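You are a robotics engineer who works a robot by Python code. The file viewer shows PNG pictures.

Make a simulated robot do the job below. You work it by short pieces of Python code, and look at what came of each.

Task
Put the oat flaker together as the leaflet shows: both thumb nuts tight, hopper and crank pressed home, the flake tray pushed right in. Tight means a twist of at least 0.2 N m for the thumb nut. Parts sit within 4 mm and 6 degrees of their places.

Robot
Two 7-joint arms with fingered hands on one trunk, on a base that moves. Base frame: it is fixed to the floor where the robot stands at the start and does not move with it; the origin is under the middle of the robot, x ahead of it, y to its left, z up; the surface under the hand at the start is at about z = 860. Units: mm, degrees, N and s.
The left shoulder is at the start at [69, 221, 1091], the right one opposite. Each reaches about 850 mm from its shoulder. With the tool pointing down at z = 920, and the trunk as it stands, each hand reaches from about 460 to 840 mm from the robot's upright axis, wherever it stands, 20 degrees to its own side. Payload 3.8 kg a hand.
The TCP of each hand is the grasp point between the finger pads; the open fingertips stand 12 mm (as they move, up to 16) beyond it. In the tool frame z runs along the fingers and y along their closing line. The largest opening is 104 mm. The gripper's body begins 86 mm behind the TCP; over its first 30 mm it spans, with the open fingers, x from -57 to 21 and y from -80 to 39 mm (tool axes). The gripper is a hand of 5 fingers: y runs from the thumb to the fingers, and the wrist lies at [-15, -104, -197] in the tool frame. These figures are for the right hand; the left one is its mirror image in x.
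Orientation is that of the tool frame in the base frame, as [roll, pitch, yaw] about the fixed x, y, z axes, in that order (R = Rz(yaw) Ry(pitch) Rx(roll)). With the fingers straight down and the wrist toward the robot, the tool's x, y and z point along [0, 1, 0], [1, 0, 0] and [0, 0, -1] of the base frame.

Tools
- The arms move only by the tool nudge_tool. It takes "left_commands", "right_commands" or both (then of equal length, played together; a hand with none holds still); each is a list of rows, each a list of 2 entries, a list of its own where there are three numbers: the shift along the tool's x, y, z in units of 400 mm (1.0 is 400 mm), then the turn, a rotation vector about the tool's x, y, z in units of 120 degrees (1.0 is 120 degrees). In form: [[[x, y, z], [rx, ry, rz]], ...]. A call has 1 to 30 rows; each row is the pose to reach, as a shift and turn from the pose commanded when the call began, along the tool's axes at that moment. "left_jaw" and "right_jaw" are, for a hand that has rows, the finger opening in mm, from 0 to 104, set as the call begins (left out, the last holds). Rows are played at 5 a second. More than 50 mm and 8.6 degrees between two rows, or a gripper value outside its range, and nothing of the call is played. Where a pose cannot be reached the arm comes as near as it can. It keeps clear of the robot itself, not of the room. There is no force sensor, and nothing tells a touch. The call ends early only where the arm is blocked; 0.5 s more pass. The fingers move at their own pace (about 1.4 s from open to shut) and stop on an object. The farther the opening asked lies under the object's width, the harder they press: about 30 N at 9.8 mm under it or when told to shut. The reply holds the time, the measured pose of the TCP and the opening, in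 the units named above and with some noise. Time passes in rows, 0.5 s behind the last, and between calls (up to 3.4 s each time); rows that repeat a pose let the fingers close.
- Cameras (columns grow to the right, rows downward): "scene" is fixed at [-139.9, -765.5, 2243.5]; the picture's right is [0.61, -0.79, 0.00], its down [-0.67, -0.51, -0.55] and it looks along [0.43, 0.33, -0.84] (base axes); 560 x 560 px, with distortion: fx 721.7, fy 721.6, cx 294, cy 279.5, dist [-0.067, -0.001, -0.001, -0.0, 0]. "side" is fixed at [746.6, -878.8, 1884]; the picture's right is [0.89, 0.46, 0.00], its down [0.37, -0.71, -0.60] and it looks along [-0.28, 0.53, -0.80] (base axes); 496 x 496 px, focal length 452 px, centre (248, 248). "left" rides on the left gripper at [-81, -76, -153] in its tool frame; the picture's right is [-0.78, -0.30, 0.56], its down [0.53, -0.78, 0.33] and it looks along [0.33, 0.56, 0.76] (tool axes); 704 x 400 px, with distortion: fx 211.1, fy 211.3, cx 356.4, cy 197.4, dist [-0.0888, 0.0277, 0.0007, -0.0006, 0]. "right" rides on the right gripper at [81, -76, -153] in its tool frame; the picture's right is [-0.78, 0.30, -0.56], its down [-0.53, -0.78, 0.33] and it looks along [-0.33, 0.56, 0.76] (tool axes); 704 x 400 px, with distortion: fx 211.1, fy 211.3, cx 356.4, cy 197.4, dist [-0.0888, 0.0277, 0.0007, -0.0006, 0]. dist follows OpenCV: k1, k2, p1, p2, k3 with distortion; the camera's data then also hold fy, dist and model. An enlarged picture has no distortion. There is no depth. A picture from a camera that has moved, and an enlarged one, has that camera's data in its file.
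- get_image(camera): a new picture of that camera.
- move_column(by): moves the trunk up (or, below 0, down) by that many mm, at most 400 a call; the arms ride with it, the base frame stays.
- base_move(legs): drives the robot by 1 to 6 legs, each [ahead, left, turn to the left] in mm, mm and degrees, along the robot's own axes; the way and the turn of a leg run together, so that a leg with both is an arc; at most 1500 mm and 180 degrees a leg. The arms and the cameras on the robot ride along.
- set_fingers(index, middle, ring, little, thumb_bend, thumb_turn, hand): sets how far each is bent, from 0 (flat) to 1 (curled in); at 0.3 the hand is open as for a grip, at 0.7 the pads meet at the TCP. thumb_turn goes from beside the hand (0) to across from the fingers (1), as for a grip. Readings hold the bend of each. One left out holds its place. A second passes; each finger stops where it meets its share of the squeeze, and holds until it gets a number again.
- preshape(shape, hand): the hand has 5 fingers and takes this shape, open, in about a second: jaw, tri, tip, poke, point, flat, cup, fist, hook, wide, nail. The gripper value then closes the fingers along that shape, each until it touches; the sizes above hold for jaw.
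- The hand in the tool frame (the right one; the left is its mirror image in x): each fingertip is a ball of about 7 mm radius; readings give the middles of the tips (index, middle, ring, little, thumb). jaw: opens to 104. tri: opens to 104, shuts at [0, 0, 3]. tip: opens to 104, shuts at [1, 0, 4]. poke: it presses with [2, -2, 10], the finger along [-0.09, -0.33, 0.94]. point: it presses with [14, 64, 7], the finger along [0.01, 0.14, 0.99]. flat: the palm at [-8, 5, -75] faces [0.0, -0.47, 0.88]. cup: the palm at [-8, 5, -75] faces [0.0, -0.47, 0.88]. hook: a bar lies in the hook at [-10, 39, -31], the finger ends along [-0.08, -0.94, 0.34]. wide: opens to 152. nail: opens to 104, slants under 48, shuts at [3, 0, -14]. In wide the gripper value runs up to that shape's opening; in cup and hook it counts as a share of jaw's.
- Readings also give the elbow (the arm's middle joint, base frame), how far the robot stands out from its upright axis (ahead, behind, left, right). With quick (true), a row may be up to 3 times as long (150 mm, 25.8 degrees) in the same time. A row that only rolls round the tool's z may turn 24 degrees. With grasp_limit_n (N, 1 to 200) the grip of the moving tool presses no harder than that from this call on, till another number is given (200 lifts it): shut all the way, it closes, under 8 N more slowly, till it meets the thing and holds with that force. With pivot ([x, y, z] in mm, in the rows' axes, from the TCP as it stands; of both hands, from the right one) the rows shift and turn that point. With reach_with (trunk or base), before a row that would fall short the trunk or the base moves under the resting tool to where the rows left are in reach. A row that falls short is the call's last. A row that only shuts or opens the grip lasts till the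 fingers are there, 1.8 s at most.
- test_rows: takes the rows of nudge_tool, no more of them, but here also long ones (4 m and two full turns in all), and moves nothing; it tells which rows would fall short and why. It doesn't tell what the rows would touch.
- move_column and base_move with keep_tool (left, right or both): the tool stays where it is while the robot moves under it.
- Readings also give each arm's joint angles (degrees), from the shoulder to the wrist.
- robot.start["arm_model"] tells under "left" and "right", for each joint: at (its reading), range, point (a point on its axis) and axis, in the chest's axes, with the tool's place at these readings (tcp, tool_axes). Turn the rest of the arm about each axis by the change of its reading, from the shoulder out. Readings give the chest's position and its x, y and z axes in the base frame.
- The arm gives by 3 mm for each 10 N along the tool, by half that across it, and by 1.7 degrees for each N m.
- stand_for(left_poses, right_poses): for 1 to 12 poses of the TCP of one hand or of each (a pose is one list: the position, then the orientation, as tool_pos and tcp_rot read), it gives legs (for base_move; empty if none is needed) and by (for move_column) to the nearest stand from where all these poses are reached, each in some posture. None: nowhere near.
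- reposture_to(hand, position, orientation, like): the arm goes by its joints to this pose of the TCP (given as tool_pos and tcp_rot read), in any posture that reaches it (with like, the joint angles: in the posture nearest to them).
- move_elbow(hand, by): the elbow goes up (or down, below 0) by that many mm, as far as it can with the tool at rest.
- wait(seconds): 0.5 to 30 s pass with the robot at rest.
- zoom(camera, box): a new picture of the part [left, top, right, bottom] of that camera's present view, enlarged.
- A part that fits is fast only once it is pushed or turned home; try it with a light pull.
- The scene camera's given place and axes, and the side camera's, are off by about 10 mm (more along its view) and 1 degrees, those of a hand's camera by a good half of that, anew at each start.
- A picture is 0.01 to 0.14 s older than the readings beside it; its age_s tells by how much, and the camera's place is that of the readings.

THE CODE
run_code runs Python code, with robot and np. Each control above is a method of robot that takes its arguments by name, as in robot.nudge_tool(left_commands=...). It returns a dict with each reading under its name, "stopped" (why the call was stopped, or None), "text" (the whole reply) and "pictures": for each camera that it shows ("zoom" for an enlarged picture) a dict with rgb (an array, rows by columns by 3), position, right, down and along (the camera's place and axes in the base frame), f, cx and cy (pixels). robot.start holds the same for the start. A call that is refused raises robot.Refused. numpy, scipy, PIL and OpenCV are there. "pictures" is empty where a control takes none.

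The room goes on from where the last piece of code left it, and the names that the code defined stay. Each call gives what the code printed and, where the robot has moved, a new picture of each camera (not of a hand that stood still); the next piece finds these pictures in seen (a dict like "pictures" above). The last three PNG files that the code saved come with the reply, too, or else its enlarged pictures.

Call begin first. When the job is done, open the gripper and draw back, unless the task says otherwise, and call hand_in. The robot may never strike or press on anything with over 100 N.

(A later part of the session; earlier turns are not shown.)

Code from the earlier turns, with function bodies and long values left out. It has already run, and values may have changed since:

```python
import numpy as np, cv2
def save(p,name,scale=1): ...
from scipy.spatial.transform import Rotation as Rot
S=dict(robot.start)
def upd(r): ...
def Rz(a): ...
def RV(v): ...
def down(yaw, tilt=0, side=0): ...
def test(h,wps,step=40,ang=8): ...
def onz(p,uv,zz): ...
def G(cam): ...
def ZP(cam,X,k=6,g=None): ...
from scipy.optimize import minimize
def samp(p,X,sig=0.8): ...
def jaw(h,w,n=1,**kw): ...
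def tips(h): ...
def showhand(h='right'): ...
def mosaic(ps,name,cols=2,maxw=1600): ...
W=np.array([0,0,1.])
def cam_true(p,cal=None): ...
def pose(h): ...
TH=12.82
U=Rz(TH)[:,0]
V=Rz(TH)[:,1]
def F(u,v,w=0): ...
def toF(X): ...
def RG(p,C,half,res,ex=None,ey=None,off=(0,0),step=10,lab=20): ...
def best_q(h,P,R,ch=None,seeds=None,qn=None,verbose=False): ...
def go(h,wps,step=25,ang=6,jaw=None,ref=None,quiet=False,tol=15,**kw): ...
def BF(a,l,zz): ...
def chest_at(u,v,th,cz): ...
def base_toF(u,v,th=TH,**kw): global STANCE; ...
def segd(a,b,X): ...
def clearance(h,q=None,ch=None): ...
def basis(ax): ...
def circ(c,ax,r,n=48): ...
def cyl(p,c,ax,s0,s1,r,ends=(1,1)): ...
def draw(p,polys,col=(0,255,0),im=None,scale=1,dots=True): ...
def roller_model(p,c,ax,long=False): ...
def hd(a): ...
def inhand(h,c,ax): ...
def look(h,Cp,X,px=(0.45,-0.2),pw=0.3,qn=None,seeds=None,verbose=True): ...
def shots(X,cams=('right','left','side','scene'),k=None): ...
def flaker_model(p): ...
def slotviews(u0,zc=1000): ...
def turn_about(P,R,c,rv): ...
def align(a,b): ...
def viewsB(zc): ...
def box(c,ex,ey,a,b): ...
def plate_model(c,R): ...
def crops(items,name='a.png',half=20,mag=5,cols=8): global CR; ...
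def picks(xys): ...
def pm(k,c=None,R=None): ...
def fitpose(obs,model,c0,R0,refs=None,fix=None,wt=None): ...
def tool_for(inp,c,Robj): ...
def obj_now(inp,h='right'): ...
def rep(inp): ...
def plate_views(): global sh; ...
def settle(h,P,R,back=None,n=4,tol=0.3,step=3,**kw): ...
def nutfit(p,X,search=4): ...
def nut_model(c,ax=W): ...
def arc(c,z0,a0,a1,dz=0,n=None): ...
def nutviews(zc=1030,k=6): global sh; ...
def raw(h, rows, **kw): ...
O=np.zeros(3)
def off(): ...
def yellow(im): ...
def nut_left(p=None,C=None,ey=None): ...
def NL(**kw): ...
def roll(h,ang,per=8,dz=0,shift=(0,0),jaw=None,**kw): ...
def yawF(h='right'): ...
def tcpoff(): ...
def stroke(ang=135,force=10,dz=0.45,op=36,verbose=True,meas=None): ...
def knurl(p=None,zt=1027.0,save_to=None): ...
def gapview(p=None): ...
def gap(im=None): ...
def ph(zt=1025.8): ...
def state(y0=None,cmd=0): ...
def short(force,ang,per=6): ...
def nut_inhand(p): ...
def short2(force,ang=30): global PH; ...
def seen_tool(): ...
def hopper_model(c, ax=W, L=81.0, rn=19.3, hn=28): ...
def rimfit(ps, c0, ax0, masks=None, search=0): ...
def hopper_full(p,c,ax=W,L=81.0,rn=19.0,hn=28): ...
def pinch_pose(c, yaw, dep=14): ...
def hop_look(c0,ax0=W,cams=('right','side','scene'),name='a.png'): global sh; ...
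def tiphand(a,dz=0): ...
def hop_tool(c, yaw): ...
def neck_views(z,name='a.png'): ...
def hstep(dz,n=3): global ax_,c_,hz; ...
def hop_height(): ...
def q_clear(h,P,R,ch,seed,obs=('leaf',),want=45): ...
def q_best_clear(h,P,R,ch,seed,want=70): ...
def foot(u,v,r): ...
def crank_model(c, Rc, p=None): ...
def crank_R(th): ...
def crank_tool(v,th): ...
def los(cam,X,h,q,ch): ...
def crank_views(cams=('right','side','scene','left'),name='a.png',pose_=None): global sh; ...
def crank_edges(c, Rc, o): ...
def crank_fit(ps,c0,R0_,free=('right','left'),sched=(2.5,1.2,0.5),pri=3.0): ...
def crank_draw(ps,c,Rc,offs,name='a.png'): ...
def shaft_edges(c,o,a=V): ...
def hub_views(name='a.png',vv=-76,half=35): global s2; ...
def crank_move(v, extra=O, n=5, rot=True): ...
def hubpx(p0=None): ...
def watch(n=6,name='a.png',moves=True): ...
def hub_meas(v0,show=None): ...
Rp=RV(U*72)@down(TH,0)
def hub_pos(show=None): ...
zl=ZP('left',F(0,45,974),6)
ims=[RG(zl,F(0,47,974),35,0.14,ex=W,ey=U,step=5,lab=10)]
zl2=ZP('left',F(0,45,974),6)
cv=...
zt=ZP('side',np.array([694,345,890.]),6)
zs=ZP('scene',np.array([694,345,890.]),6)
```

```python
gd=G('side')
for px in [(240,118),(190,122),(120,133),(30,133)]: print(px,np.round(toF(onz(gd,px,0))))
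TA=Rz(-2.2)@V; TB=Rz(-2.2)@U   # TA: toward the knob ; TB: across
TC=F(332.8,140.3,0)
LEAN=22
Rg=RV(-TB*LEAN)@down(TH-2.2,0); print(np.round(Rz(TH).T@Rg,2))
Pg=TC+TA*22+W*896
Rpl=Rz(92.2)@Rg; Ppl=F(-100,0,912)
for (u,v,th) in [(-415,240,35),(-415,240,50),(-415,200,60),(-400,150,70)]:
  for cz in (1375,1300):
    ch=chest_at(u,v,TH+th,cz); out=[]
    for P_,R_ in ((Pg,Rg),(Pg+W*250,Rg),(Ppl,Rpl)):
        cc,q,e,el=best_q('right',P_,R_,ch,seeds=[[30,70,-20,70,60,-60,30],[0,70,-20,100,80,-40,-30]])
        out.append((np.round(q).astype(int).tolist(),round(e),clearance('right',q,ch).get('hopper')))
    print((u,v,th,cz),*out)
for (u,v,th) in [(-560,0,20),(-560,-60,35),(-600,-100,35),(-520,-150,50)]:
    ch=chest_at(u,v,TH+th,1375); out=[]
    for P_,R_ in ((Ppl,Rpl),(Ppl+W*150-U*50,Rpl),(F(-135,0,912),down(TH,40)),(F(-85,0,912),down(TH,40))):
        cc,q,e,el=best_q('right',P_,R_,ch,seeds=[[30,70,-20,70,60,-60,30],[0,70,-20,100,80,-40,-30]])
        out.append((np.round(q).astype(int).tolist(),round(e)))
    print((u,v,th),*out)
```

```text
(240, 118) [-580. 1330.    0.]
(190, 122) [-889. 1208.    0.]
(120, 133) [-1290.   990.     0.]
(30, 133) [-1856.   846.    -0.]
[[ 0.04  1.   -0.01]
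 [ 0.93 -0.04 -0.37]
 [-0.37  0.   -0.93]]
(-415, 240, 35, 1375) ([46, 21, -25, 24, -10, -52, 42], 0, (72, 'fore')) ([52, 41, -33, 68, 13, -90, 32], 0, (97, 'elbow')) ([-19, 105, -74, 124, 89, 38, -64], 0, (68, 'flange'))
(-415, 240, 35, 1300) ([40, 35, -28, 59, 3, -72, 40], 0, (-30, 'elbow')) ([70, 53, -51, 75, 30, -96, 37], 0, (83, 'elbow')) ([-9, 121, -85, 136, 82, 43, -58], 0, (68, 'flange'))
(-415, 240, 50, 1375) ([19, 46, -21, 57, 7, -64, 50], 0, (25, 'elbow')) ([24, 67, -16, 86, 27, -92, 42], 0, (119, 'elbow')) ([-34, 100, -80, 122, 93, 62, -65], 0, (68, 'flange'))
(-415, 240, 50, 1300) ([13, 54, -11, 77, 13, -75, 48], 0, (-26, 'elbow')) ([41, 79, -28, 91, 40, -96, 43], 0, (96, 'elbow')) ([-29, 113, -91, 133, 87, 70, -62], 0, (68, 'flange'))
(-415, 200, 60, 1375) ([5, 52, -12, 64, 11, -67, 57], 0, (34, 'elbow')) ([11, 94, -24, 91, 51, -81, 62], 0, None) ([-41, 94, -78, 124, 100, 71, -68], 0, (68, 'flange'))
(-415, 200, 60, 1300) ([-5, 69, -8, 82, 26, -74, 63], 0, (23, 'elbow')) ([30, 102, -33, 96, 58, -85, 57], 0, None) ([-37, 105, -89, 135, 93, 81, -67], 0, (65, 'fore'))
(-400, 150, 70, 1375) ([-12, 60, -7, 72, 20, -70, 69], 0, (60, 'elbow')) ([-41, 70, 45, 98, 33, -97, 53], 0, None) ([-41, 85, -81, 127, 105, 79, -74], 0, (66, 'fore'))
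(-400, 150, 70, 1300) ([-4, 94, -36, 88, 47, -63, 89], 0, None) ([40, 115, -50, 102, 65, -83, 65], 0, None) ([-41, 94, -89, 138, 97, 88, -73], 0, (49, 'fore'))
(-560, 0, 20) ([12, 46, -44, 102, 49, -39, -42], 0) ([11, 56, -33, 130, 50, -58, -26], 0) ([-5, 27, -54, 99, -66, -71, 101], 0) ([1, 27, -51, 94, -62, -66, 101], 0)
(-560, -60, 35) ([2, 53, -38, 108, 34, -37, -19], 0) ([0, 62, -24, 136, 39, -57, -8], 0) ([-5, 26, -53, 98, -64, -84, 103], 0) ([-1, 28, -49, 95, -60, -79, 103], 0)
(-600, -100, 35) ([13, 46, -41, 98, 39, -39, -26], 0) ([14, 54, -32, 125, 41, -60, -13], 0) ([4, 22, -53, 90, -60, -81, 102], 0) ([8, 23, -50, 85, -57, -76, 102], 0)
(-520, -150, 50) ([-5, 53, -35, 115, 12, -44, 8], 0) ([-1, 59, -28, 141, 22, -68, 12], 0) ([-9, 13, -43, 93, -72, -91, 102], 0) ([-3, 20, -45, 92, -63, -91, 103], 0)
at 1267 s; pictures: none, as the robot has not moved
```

```python
P,R=pose('right')
go('right',[(F(110,-260,1170),down(TH-5,0)),(BF(440,-480,1260),down(TH+30-55,0))],step=25)
upd(robot.preshape(shape='tri',hand='right'))
print(np.round(toF(np.array(S['right_elbow']))),clearance('right'))
base_toF(-435,60,TH+70); base_toF(-400,150,TH+70)
print(np.round(toF(pose('right')[0])),np.round(toF(np.array(S['right_elbow']))),clearance('right'))
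wps=[(Pg+W*260-U*30,Rg)]; print(test('right',wps))
go('right',wps,step=25,jaw=82); print(np.round(toF(np.array(S['right_elbow']))),clearance('right'))
```

```text
right at [ 615.64   33.3  1260.46] err [0.74 2.6  0.6 ] [-0.52  0.42  0.16] open 37.6 q [-29.  99.  37. 108.  64. -88.  77.]
[-131. -347. 1419.] {}
base [-40.3  90.   82.5] [494.0, 372.0, 568.0, 574.0] R [492.3, 462.6, 1260.6] L [-299.1, 464.1, 1339.4]
base [-25.6 174.1  83. ] [493.0, 385.0, 568.0, 574.0] R [505.1, 552.8, 1260.0] L [-283.3, 552.0, 1339.0]
[ 201.  395. 1260.] [  90.   30. 1419.] {}
every row is in reach
right fingertips at the last pose, as now bent (base frame): [[714.0, 367.0, 1150.0], [718.0, 351.0, 1155.0], [651.0, 346.0, 1216.0], [652.0, 338.0, 1227.0], [600.0, 338.0, 1154.0]]
right at [ 660.99  350.51 1155.56] err [ 0.97  0.82 -0.44] [ 0.12 -0.07 -0.1 ] open 82.4 q [ -36.   65.   47.  106.   29. -103.   51.]
[  47.  -58. 1281.] {'hopper': (110, 'elbow')}
at 1278 s; pictures: scene, right, left, side
```

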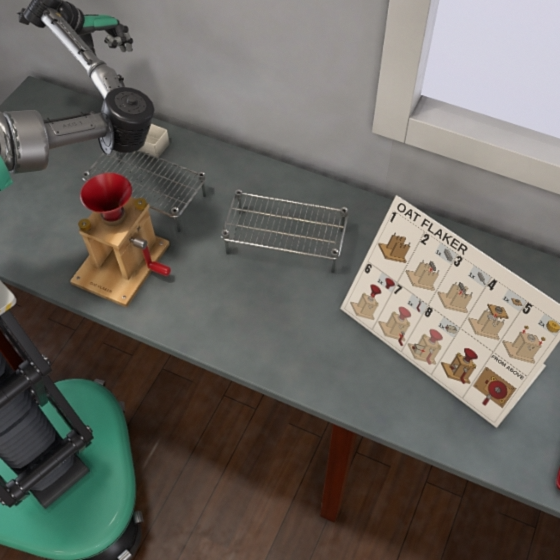

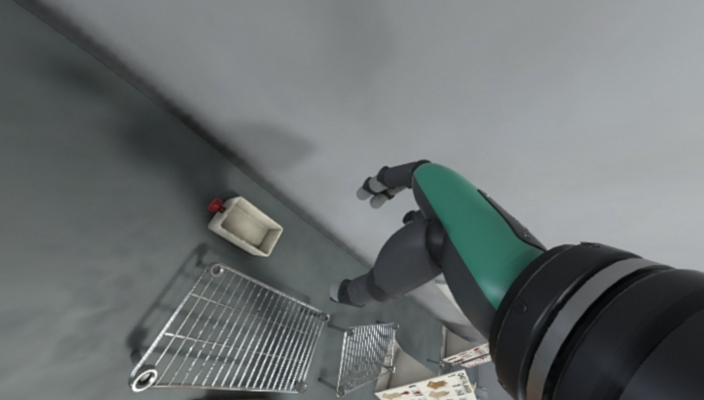

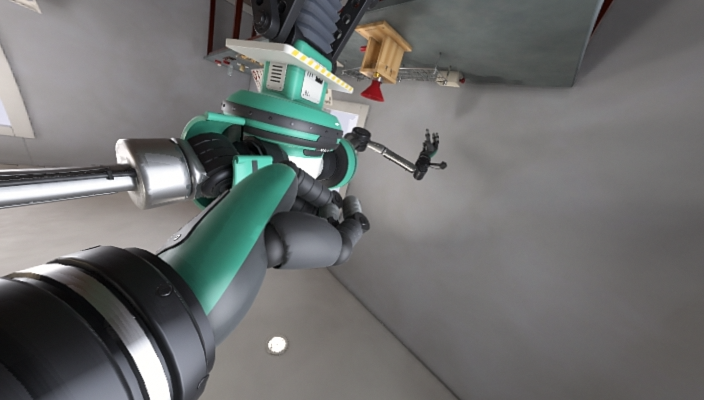

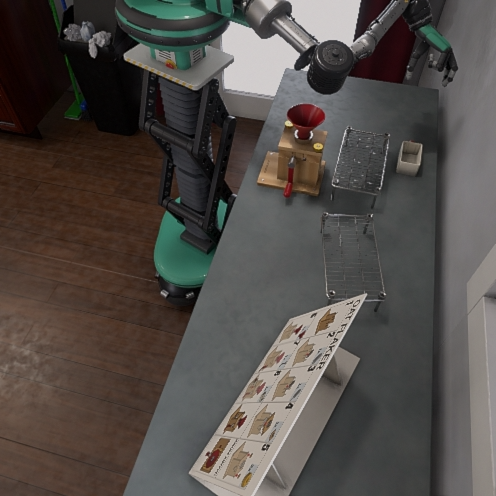

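```python
for z in (180,110,55):
    go('right',(Pg+W*z,Rg),step=18,quiet=True,jaw=78)
    cl=clearance('right'); print(z,np.round(S['right_joint angles']),np.round(toF(np.array(S['right_elbow']))),cl)
    if cl.get('hopper',(200,))[0]<85:
        upd(robot.move_elbow(hand='right',by=40)); print('  raised',np.round(toF(np.array(S['right_elbow']))),clearance('right'))
pt=ZP('right',TC+W*905,2.2)
mosaic([RG(pt,TC+W*909,75,0.15,ex=TB,ey=TA,step=5,lab=10),pt],'a.png',2); showhand()
```

```text
180 [-36.  67.  34.  95.  29. -90.  58.] [  52.  -50. 1282.] {'hopper': (111, 'elbow'), 'wall': (116, 'flange')}
110 [-32.  69.  21.  90.  29. -80.  65.] [  56.  -43. 1277.] {'hopper': (109, 'elbow'), 'wall': (117, 'flange')}
55 [-21.  66.   5.  82.  25. -76.  68.] [  54.  -26. 1258.] {'hopper': (88, 'elbow'), 'rack1': (106, 'flange'), 'wall': (115, 'flange')}
mosaic scale 0.8
tri 80.1 [0.4, 0.4, 0.95, 0.97, 0.39, 0.99] [[8.4, 46.1, 3.8], [-8.5, 45.7, 4.0], [-25.8, -7.2, -55.7], [-35.8, -8.0, -62.3], [0.9, -46.3, 3.8]]
at 1282 s; pictures: scene, right, side, a.png
```

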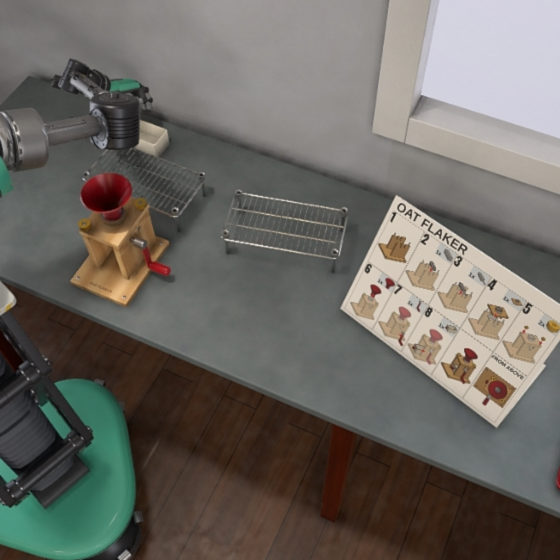

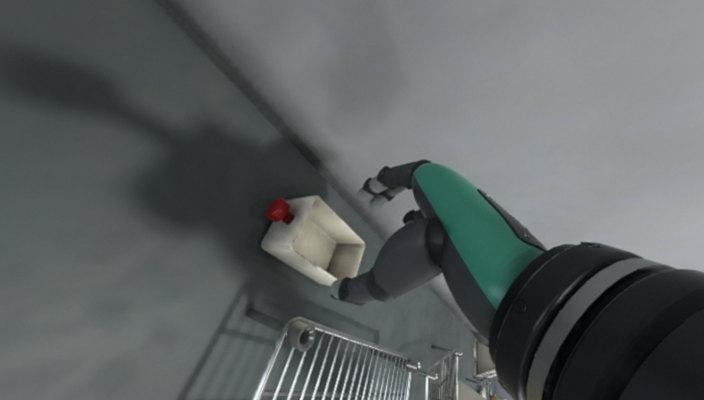

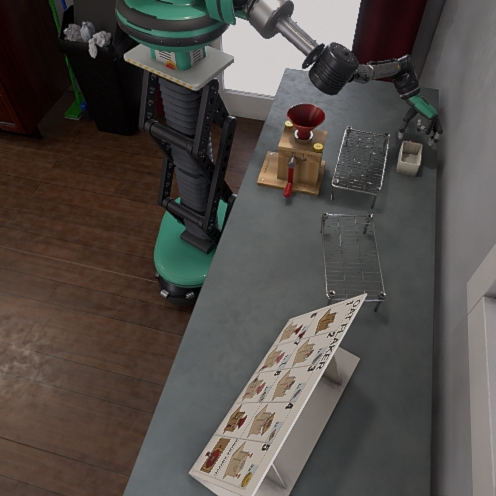

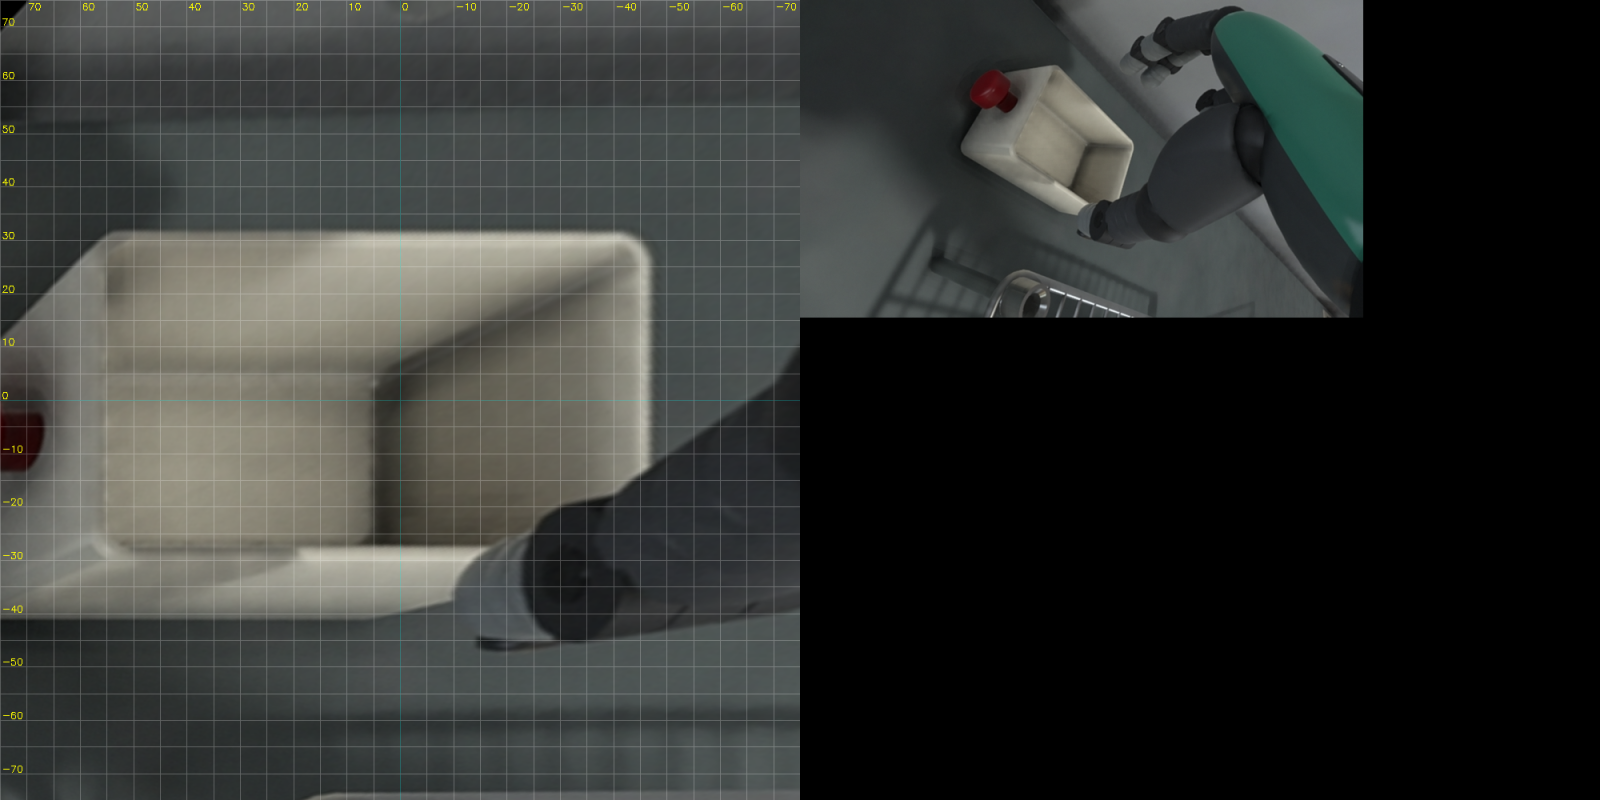

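```python
TCh=TC+TB*0.7+TA*5.5
Pg=TCh+TA*25+W*898
go('right',(Pg+W*25,Rg),step=8); go('right',(Pg,Rg),step=6); print(clearance('right'))
jaw('right',68,3,grasp_limit_n=200); jaw('right',59,3); showhand(); jaw('right',52,3); showhand()
def tray_model(c,Rt,L=104,Wd=61.5,H=49):
    # c = centre of the bottom ; Rt columns: toward the rear, left, up
    a,b,n=Rt.T; out=[]
    for h in (0,H): out.append(np.array([c+a*sa*L/2+b*sb*Wd/2+n*h for sa,sb in ((1,1),(1,-1),(-1,-1),(-1,1),(1,1))]))
    for sa,sb in ((1,1),(1,-1),(-1,-1),(-1,1)): out.append(np.array([c+a*sa*L/2+b*sb*Wd/2+n*h for h in (0,H)]))
    out.append(circ(c-a*(L/2+22)+n*33,a,11,24)); return out
Rt0=np.c_[-TA,TB,W]; P,R=pose('right'); TIN=(R.T@(TCh+W*859.8-P),R.T@Rt0)
p0=ZP('right',TC+W*890,2); 
raw('right',[(W*k,O) for k in (2,4,6,8,10)]); showhand(); p1=ZP('right',TC+W*900,2)
mosaic([draw(p0,tray_model(TCh+W*859.8,Rt0),scale=2),draw(p1,tray_model(*obj_now(TIN)),scale=2)],'a.png',1)
```

```text
right at [687.52 365.25 924.06] err [-0.88  0.42  1.06] [-0.23 -0.42 -0.19] open 80.1 q [-12.  62.  -2.  77.  21. -74.  68.]
right at [687.62 366.15 896.56] err [-0.78  1.32 -1.44] [ 0.21 -0.05  0.4 ] open 80.1 q [ -9.  59.  -5.  72.  19. -70.  68.]
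{'flaker': (118, 'elbow'), 'hopper': (56, 'elbow'), 'rack1': (59, 'flange'), 'wall': (115, 'flange')}
tri 59.2 [0.47, 0.48, 1.0, 1.0, 0.47, 1.0] [[8.8, 37.7, 4.3], [-9.0, 36.3, 4.2], [-24.9, -6.0, -61.9], [-36.9, -7.0, -68.3], [-0.1, -38.0, 2.8]]
tri 55.3 [0.48, 0.48, 1.0, 1.0, 0.49, 1.0] [[9.3, 36.0, 4.1], [-8.3, 34.6, 4.1], [-25.3, -5.4, -64.6], [-37.1, -5.1, -70.0], [0.1, -36.6, 3.1]]
tri 55.6 [0.48, 0.48, 1.0, 1.0, 0.49, 1.0] [[9.3, 36.0, 4.1], [-8.3, 34.6, 4.1], [-26.7, -4.5, -65.7], [-36.9, -4.9, -71.1], [0.1, -36.6, 3.1]]
at 1291 s; pictures: scene, right, side, a.png
```

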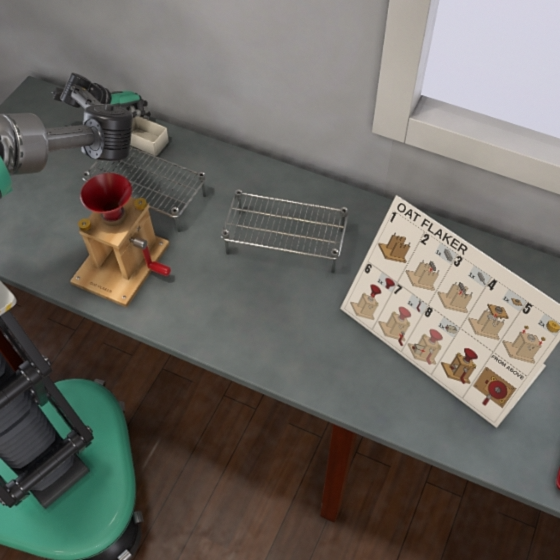

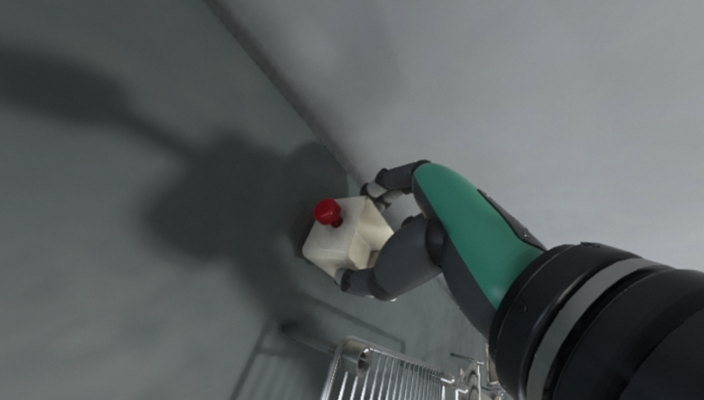

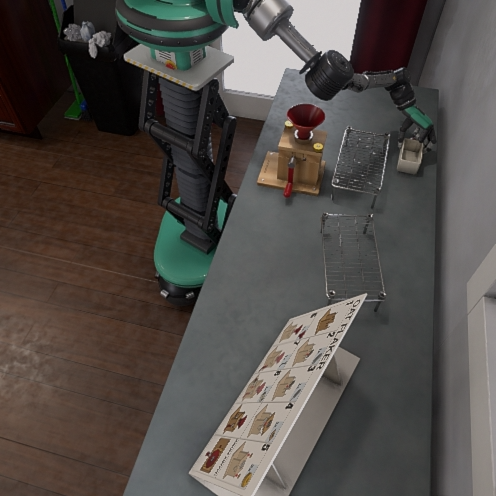

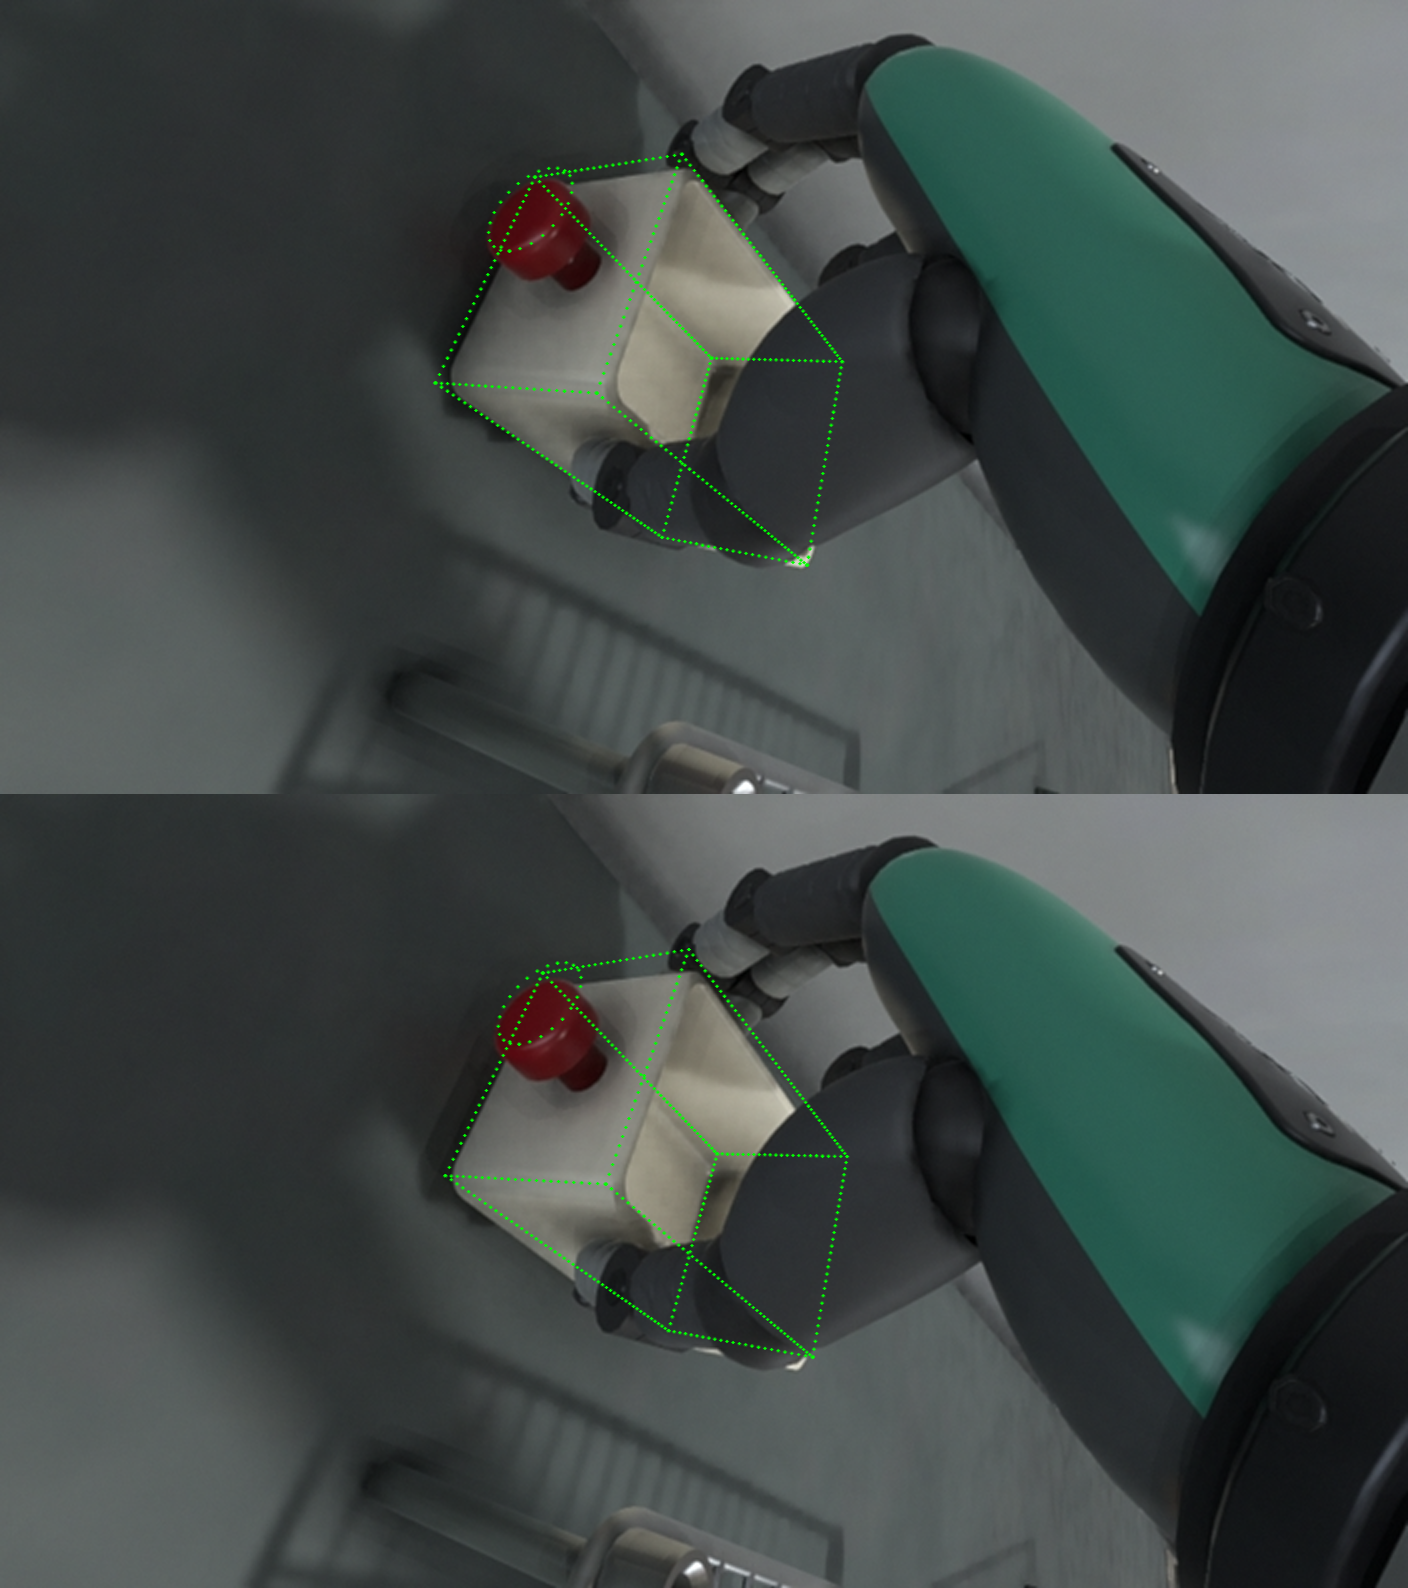

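```python
P,R=pose('right')
for z in (50,110,200,300):
    go('right',(Pg+W*z-U*min(z,150)*0.1,Rg),step=14,quiet=True); cl=clearance('right'); print(z,np.round(S['right_joint angles']),cl)
    if cl.get('hopper',(200,))[0]<45: raise Exception('close')
base_toF(-560,-60,TH+35)
Rtf=np.c_[U,V,W]
Pf,Rf=tool_for(TIN,F(-135,0,1010),Rtf); print(toF(Pf))
P,R=pose('right'); print(toF(P))
wps=[(F(-20,-330,1150),Rz(40)@R),(F(-130,-150,1090),Rz(95)@R),(Pf,Rf)]
print(test('right',wps))
for w_ in wps: print(np.round(best_q('right',*w_,seeds=[S['right_joint angles']])[1]))
```

```text
50 [-18.  66.   2.  82.  25. -76.  69.] {'hopper': (87, 'elbow'), 'rack1': (106, 'flange'), 'wall': (118, 'flange')}
110 [-31.  70.  18.  91.  29. -82.  68.] {'hopper': (113, 'elbow')}
200 [-37.  68.  38.  99.  30. -94.  58.] {'hopper': (116, 'elbow')}
300 [ -34.   70.   49.  101.   32. -105.   48.] {}
base [-138.1  -57.3   47.6] [389.0, 360.0, 568.0, 737.0] R [542.0, -311.2, 1199.0] L [-129.9, 395.7, 1341.0]
[-161.46   -0.62 1046.56]
[  43.37 -455.1  1198.86]
right hand would fall short: row 2, 3 (row 2: joint 4 at its end (1 is at the shoulder); short by 125.0 mm and 32.0 degrees; another posture of the arm reaches the last pose; with reach_with the robot looks for a place from which the rows are in reach)
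right fingertips at the last pose, as now bent (base frame): [[226.0, 118.0, 1040.0], [241.0, 122.0, 1046.0], [240.0, 81.0, 1117.0], [248.0, 82.0, 1126.0], [248.0, 50.0, 1043.0]]
[-40.  53.  48. 132.  30. -92.  30.]
[-44.  55.  30. 144.  42. -66.   2.]
[ -2.  63. -24. 137.  35. -55.  -7.]
at 1301 s; pictures: scene, right, left, side
```

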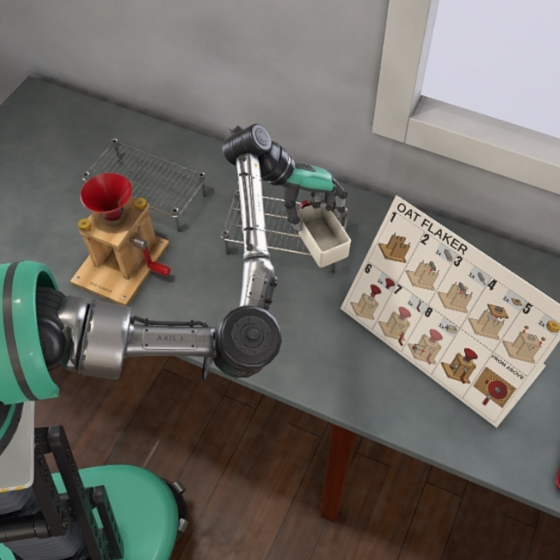

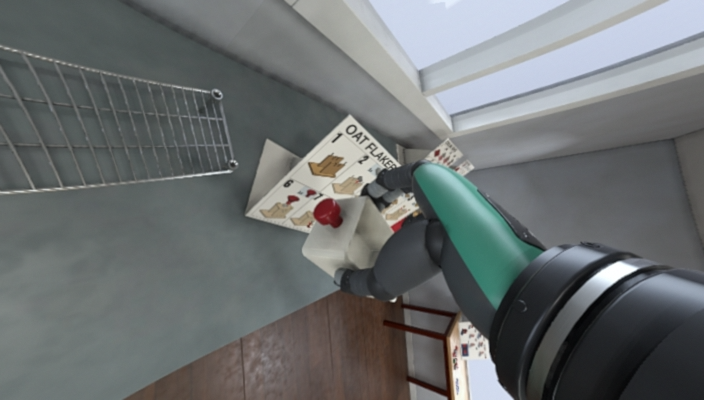

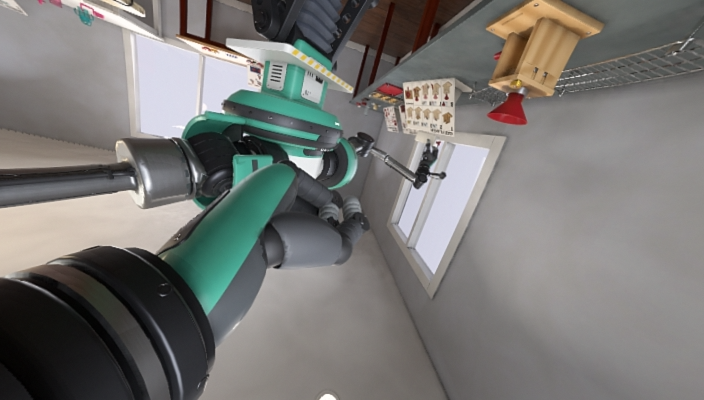

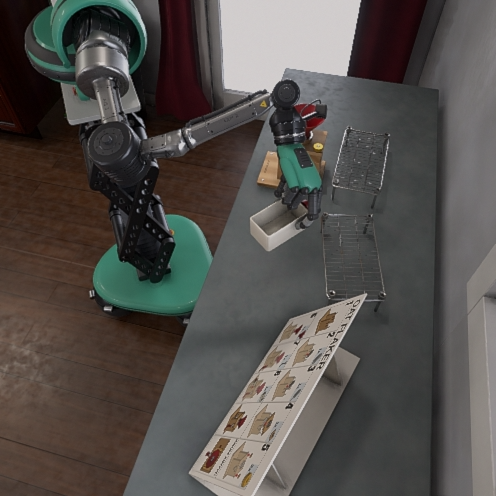

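```python
P,R=pose('right')
Pf,Rf=tool_for(TIN,F(-140,0,915),Rtf)
wps=[(F(20,-380,1080),Rz(35)@R),(F(-10,-310,1020),Rz(85)@R),(F(-60,-230,995),Rf),(F(-160,-150,975),Rf),(Pf,Rf)]
print(test('right',wps))
for w_ in wps:
    q=best_q('right',*w_,seeds=[S['right_joint angles']])[1]; print(np.round(q),clearance('right',q))
go('right',wps[:3],step=16,ang=4); showhand()
go('right',wps[3:],step=14,ang=4)
c,Rt=obj_now(TIN); sh=shots(c+W*30+U*25,('right','left','side','scene'),{'right':1.7,'left':4,'side':5,'scene':5})
mosaic([draw(p,tray_model(c,Rt)) for p in sh.values() if p is not None],'a.png',2)
```

```text
every row is in reach
right fingertips at the last pose, as now bent (base frame): [[221.0, 117.0, 945.0], [236.0, 121.0, 951.0], [235.0, 80.0, 1022.0], [243.0, 81.0, 1031.0], [243.0, 49.0, 948.0]]
[-31.  45.  39. 118.  20. -83.  23.] {}
[-42.  36.  40. 119.  47. -54. -29.] {}
[-42.  39.  35. 116.  78. -58. -78.] {}
[-45.  23.  23. 134.  55. -56. -68.] {}
[ -5.  57. -34. 126.  23. -44.  -6.] {'flaker': (116, 'flange'), 'hopper': (118, 'flange')}
right at [ 391.43 -114.04  995.56] err [-1.06 -0.54  0.56] [ 0.02 -0.1  -0.1 ] open 55.9 q [-48.  46.  35. 117.  83. -50. -77.]
tri 55.9 [0.48, 0.49, 1.0, 1.0, 0.49, 1.0] [[8.8, 35.0, 4.2], [-9.6, 34.9, 3.8], [-26.7, -4.5, -65.7], [-36.9, -4.9, -71.1], [0.6, -36.7, 3.0]]
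right at [236.75  87.08 950.96] err [-1.04  0.54 -0.6 ] [-0.09 -0.02  0.46] open 55.9 q [-21.  28. -10. 126.  27. -56. -41.]
at 1313 s; pictures: scene, right, side, a.png
```

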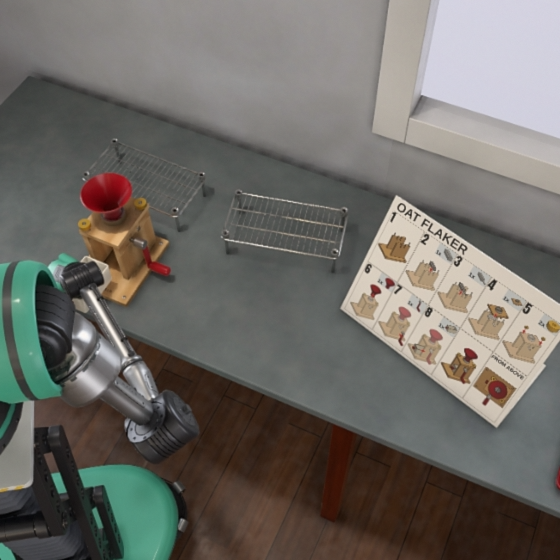

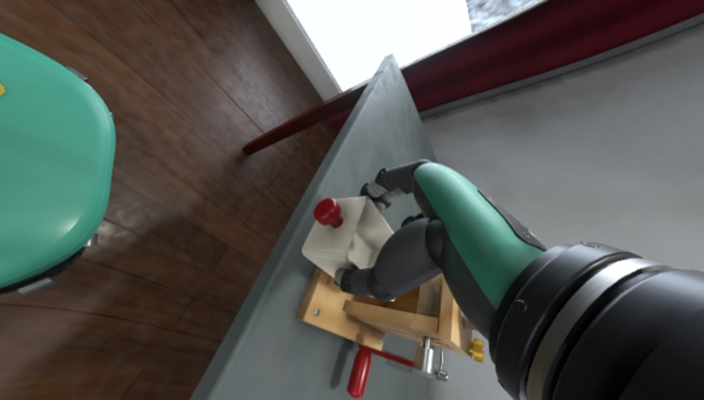

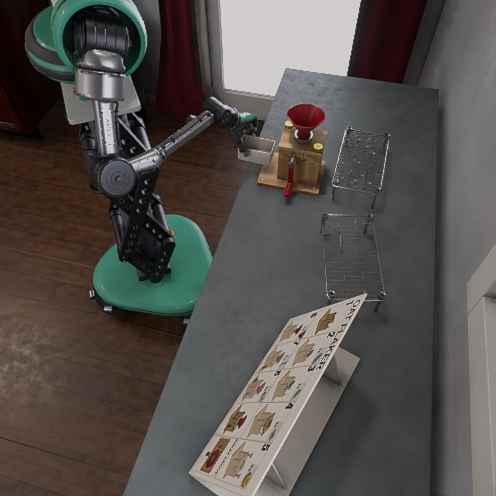

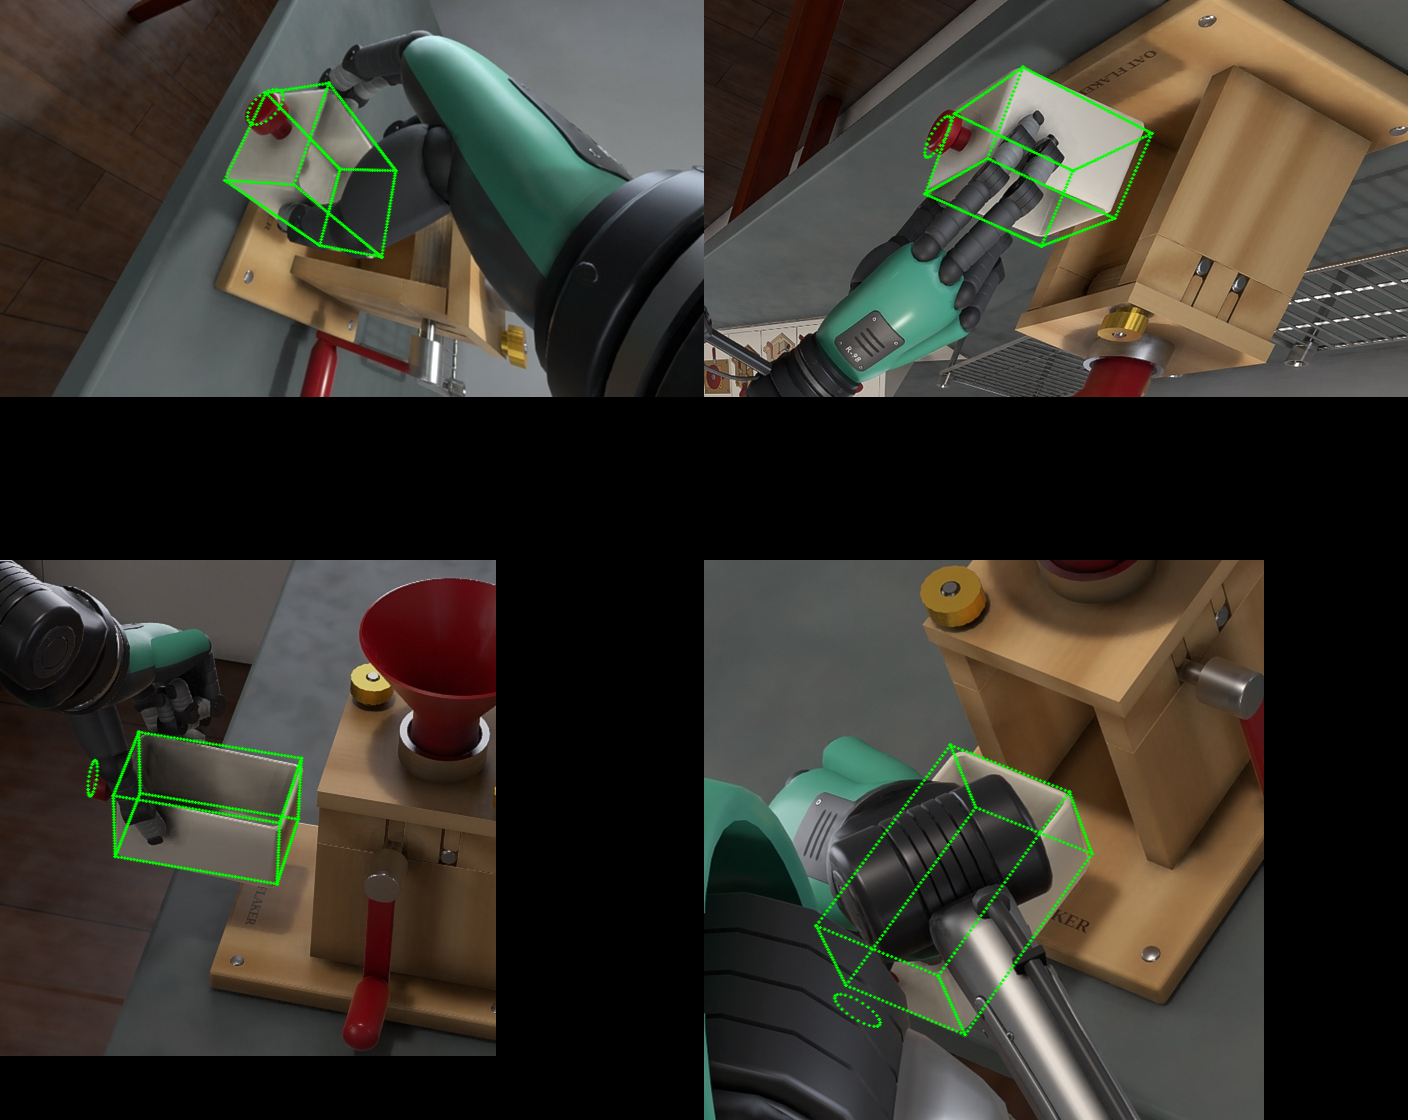

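```python
Pf,Rf=tool_for(TIN,F(-122,0,881),Rtf)
go('right',(Pf,Rf),step=7)
TL,TW,THt=104,61.5,49
def tray_edges(c,Rt,o):
    a,b,n=Rt.T; P=[];N=[]; oc=Rt.T@(o-c)
    def line(p0,p1,k):
        t=(p1-p0)/np.linalg.norm(p1-p0)
        for s in np.linspace(0,1,k):
            X0=p0*(1-s)+p1*s; nn_=np.cross(t,X0-o); P.append(X0); N.append(nn_/np.linalg.norm(nn_))
    for sb in (1,-1):
        vis=oc[1]*sb>TW/2
        if not vis: line(c+b*sb*TW/2+n*(THt-.5)-a*44,c+b*sb*TW/2+n*(THt-.5)+a*44,16)
        else:
            line(c+b*sb*(TW/2-0.4)+n*.4-a*44,c+b*sb*(TW/2-0.4)+n*.4+a*44,16); line(c+b*sb*(TW/2-2.2)+n*THt-a*44,c+b*sb*(TW/2-2.2)+n*THt+a*44,16)
    for sa in (1,-1):
        vis=oc[0]*sa>TL/2
        if not vis: line(c+a*sa*TL/2+n*(THt-.5)-b*23,c+a*sa*TL/2+n*(THt-.5)+b*23,10)
        else: line(c+a*sa*(TL/2-.4)+n*.4-b*23,c+a*sa*(TL/2-.4)+n*.4+b*23,10)
    cs=[c+a*sa*(TL/2-5)+b*sb*(TW/2-5) for sa in (1,-1) for sb in (1,-1)]; d=c-o; d-=n*(d@n); d/=np.linalg.norm(d); e=np.cross(n,d)
    for sg in (1,-1):
        X0=max(cs,key=lambda x:sg*((x-o)@e)/((x-o)@d))+e*sg*5; line(X0+n*6,X0+n*43,10)
    return np.array(P),np.array(N)
def body_fit(ps,edges,c0,R0_,free=('right','left'),sched=(2,1,0.45),pri=3.0):
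    ks=[k for k,p in ps.items() if p is not None]; oc={k:cam_true(ps[k])[0] for k in ks}; fr=[k for k in ks if k in free and len(ks)>1]
    E={k:edges(c0,R0_,oc[k]) for k in ks}; piv=c0+R0_[:,2]*25
    def sc(v,dd):
        Q=RV(v[3:6]); s=0
        for k in ks:
            off=v[6:9] if k in fr else 0
            P=(E[k][0]-piv)@Q.T+piv+v[:3]+off; N=E[k][1]; g=np.linalg.norm(samp(ps[k],P+N*dd)-samp(ps[k],P-N*dd),axis=1); s+=np.sqrt(np.minimum(g,80)+1).mean()
        return -s+0.01*np.sum((v[6:]/pri)**2)
    v=np.zeros(9)
    for dd in sched:
        for rep_ in range(2):
            o=minimize(sc,v,args=(dd,),method='Powell',options=dict(xtol=0.05,ftol=1e-4,maxfev=600,direc=np.eye(len(v))*dd*0.6)); v=o.x
    Q=RV(v[3:6]); return Q@(c0-piv)+piv+v[:3],Q@R0_,{k:v[6:9] for k in fr},-o.fun
def tray_look(c0=None,R0_=None,cams=('right','left','side','scene'),name='a.png'):
    global sh
    if c0 is None: c0,R0_=obj_now(TIN)
    sh={k:p for k,p in shots(c0+W*25,cams,{'right':2.2,'left':5.5,'side':6,'scene':6}).items() if p is not None}
    c,Rt,offs,s=body_fit(sh,tray_edges,c0,R0_)
    print('tray',toF(c),'rot(U,V,W)',Rot.from_matrix(Rtf.T@Rt).as_rotvec(degrees=True),offs,round(s,1))
    mosaic([draw(p,[tray_edges(c+offs.get(k,0),Rt,cam_true(p)[0])[0]]) for k,p in sh.items()],name,2); return c,Rt
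c,Rt=tray_look()
# the walls' inner faces at the front, on the base plate
for k in ('scene','left'): pass
save(RG(sh['scene'],F(-61,0,875),60,0.15,off=(-61,0),step=5,lab=10),'b.png')
```

```text
right at [255.46  90.95 916.66] err [ 0.12  0.41 -0.9 ] [-0.09 -0.02 -0.24] open 55.3 q [-19.  27. -10. 118.  29. -51. -44.]
tray [-122.9    -1.73  879.52] rot(U,V,W) [ 0.29  2.76 -1.17] {'right': array([-2.2 , -0.46, -1.34]), 'left': array([-2.2 , -0.46, -1.34])} 22.6
at 1315 s; pictures: scene, right, side, a.png, b.png
```

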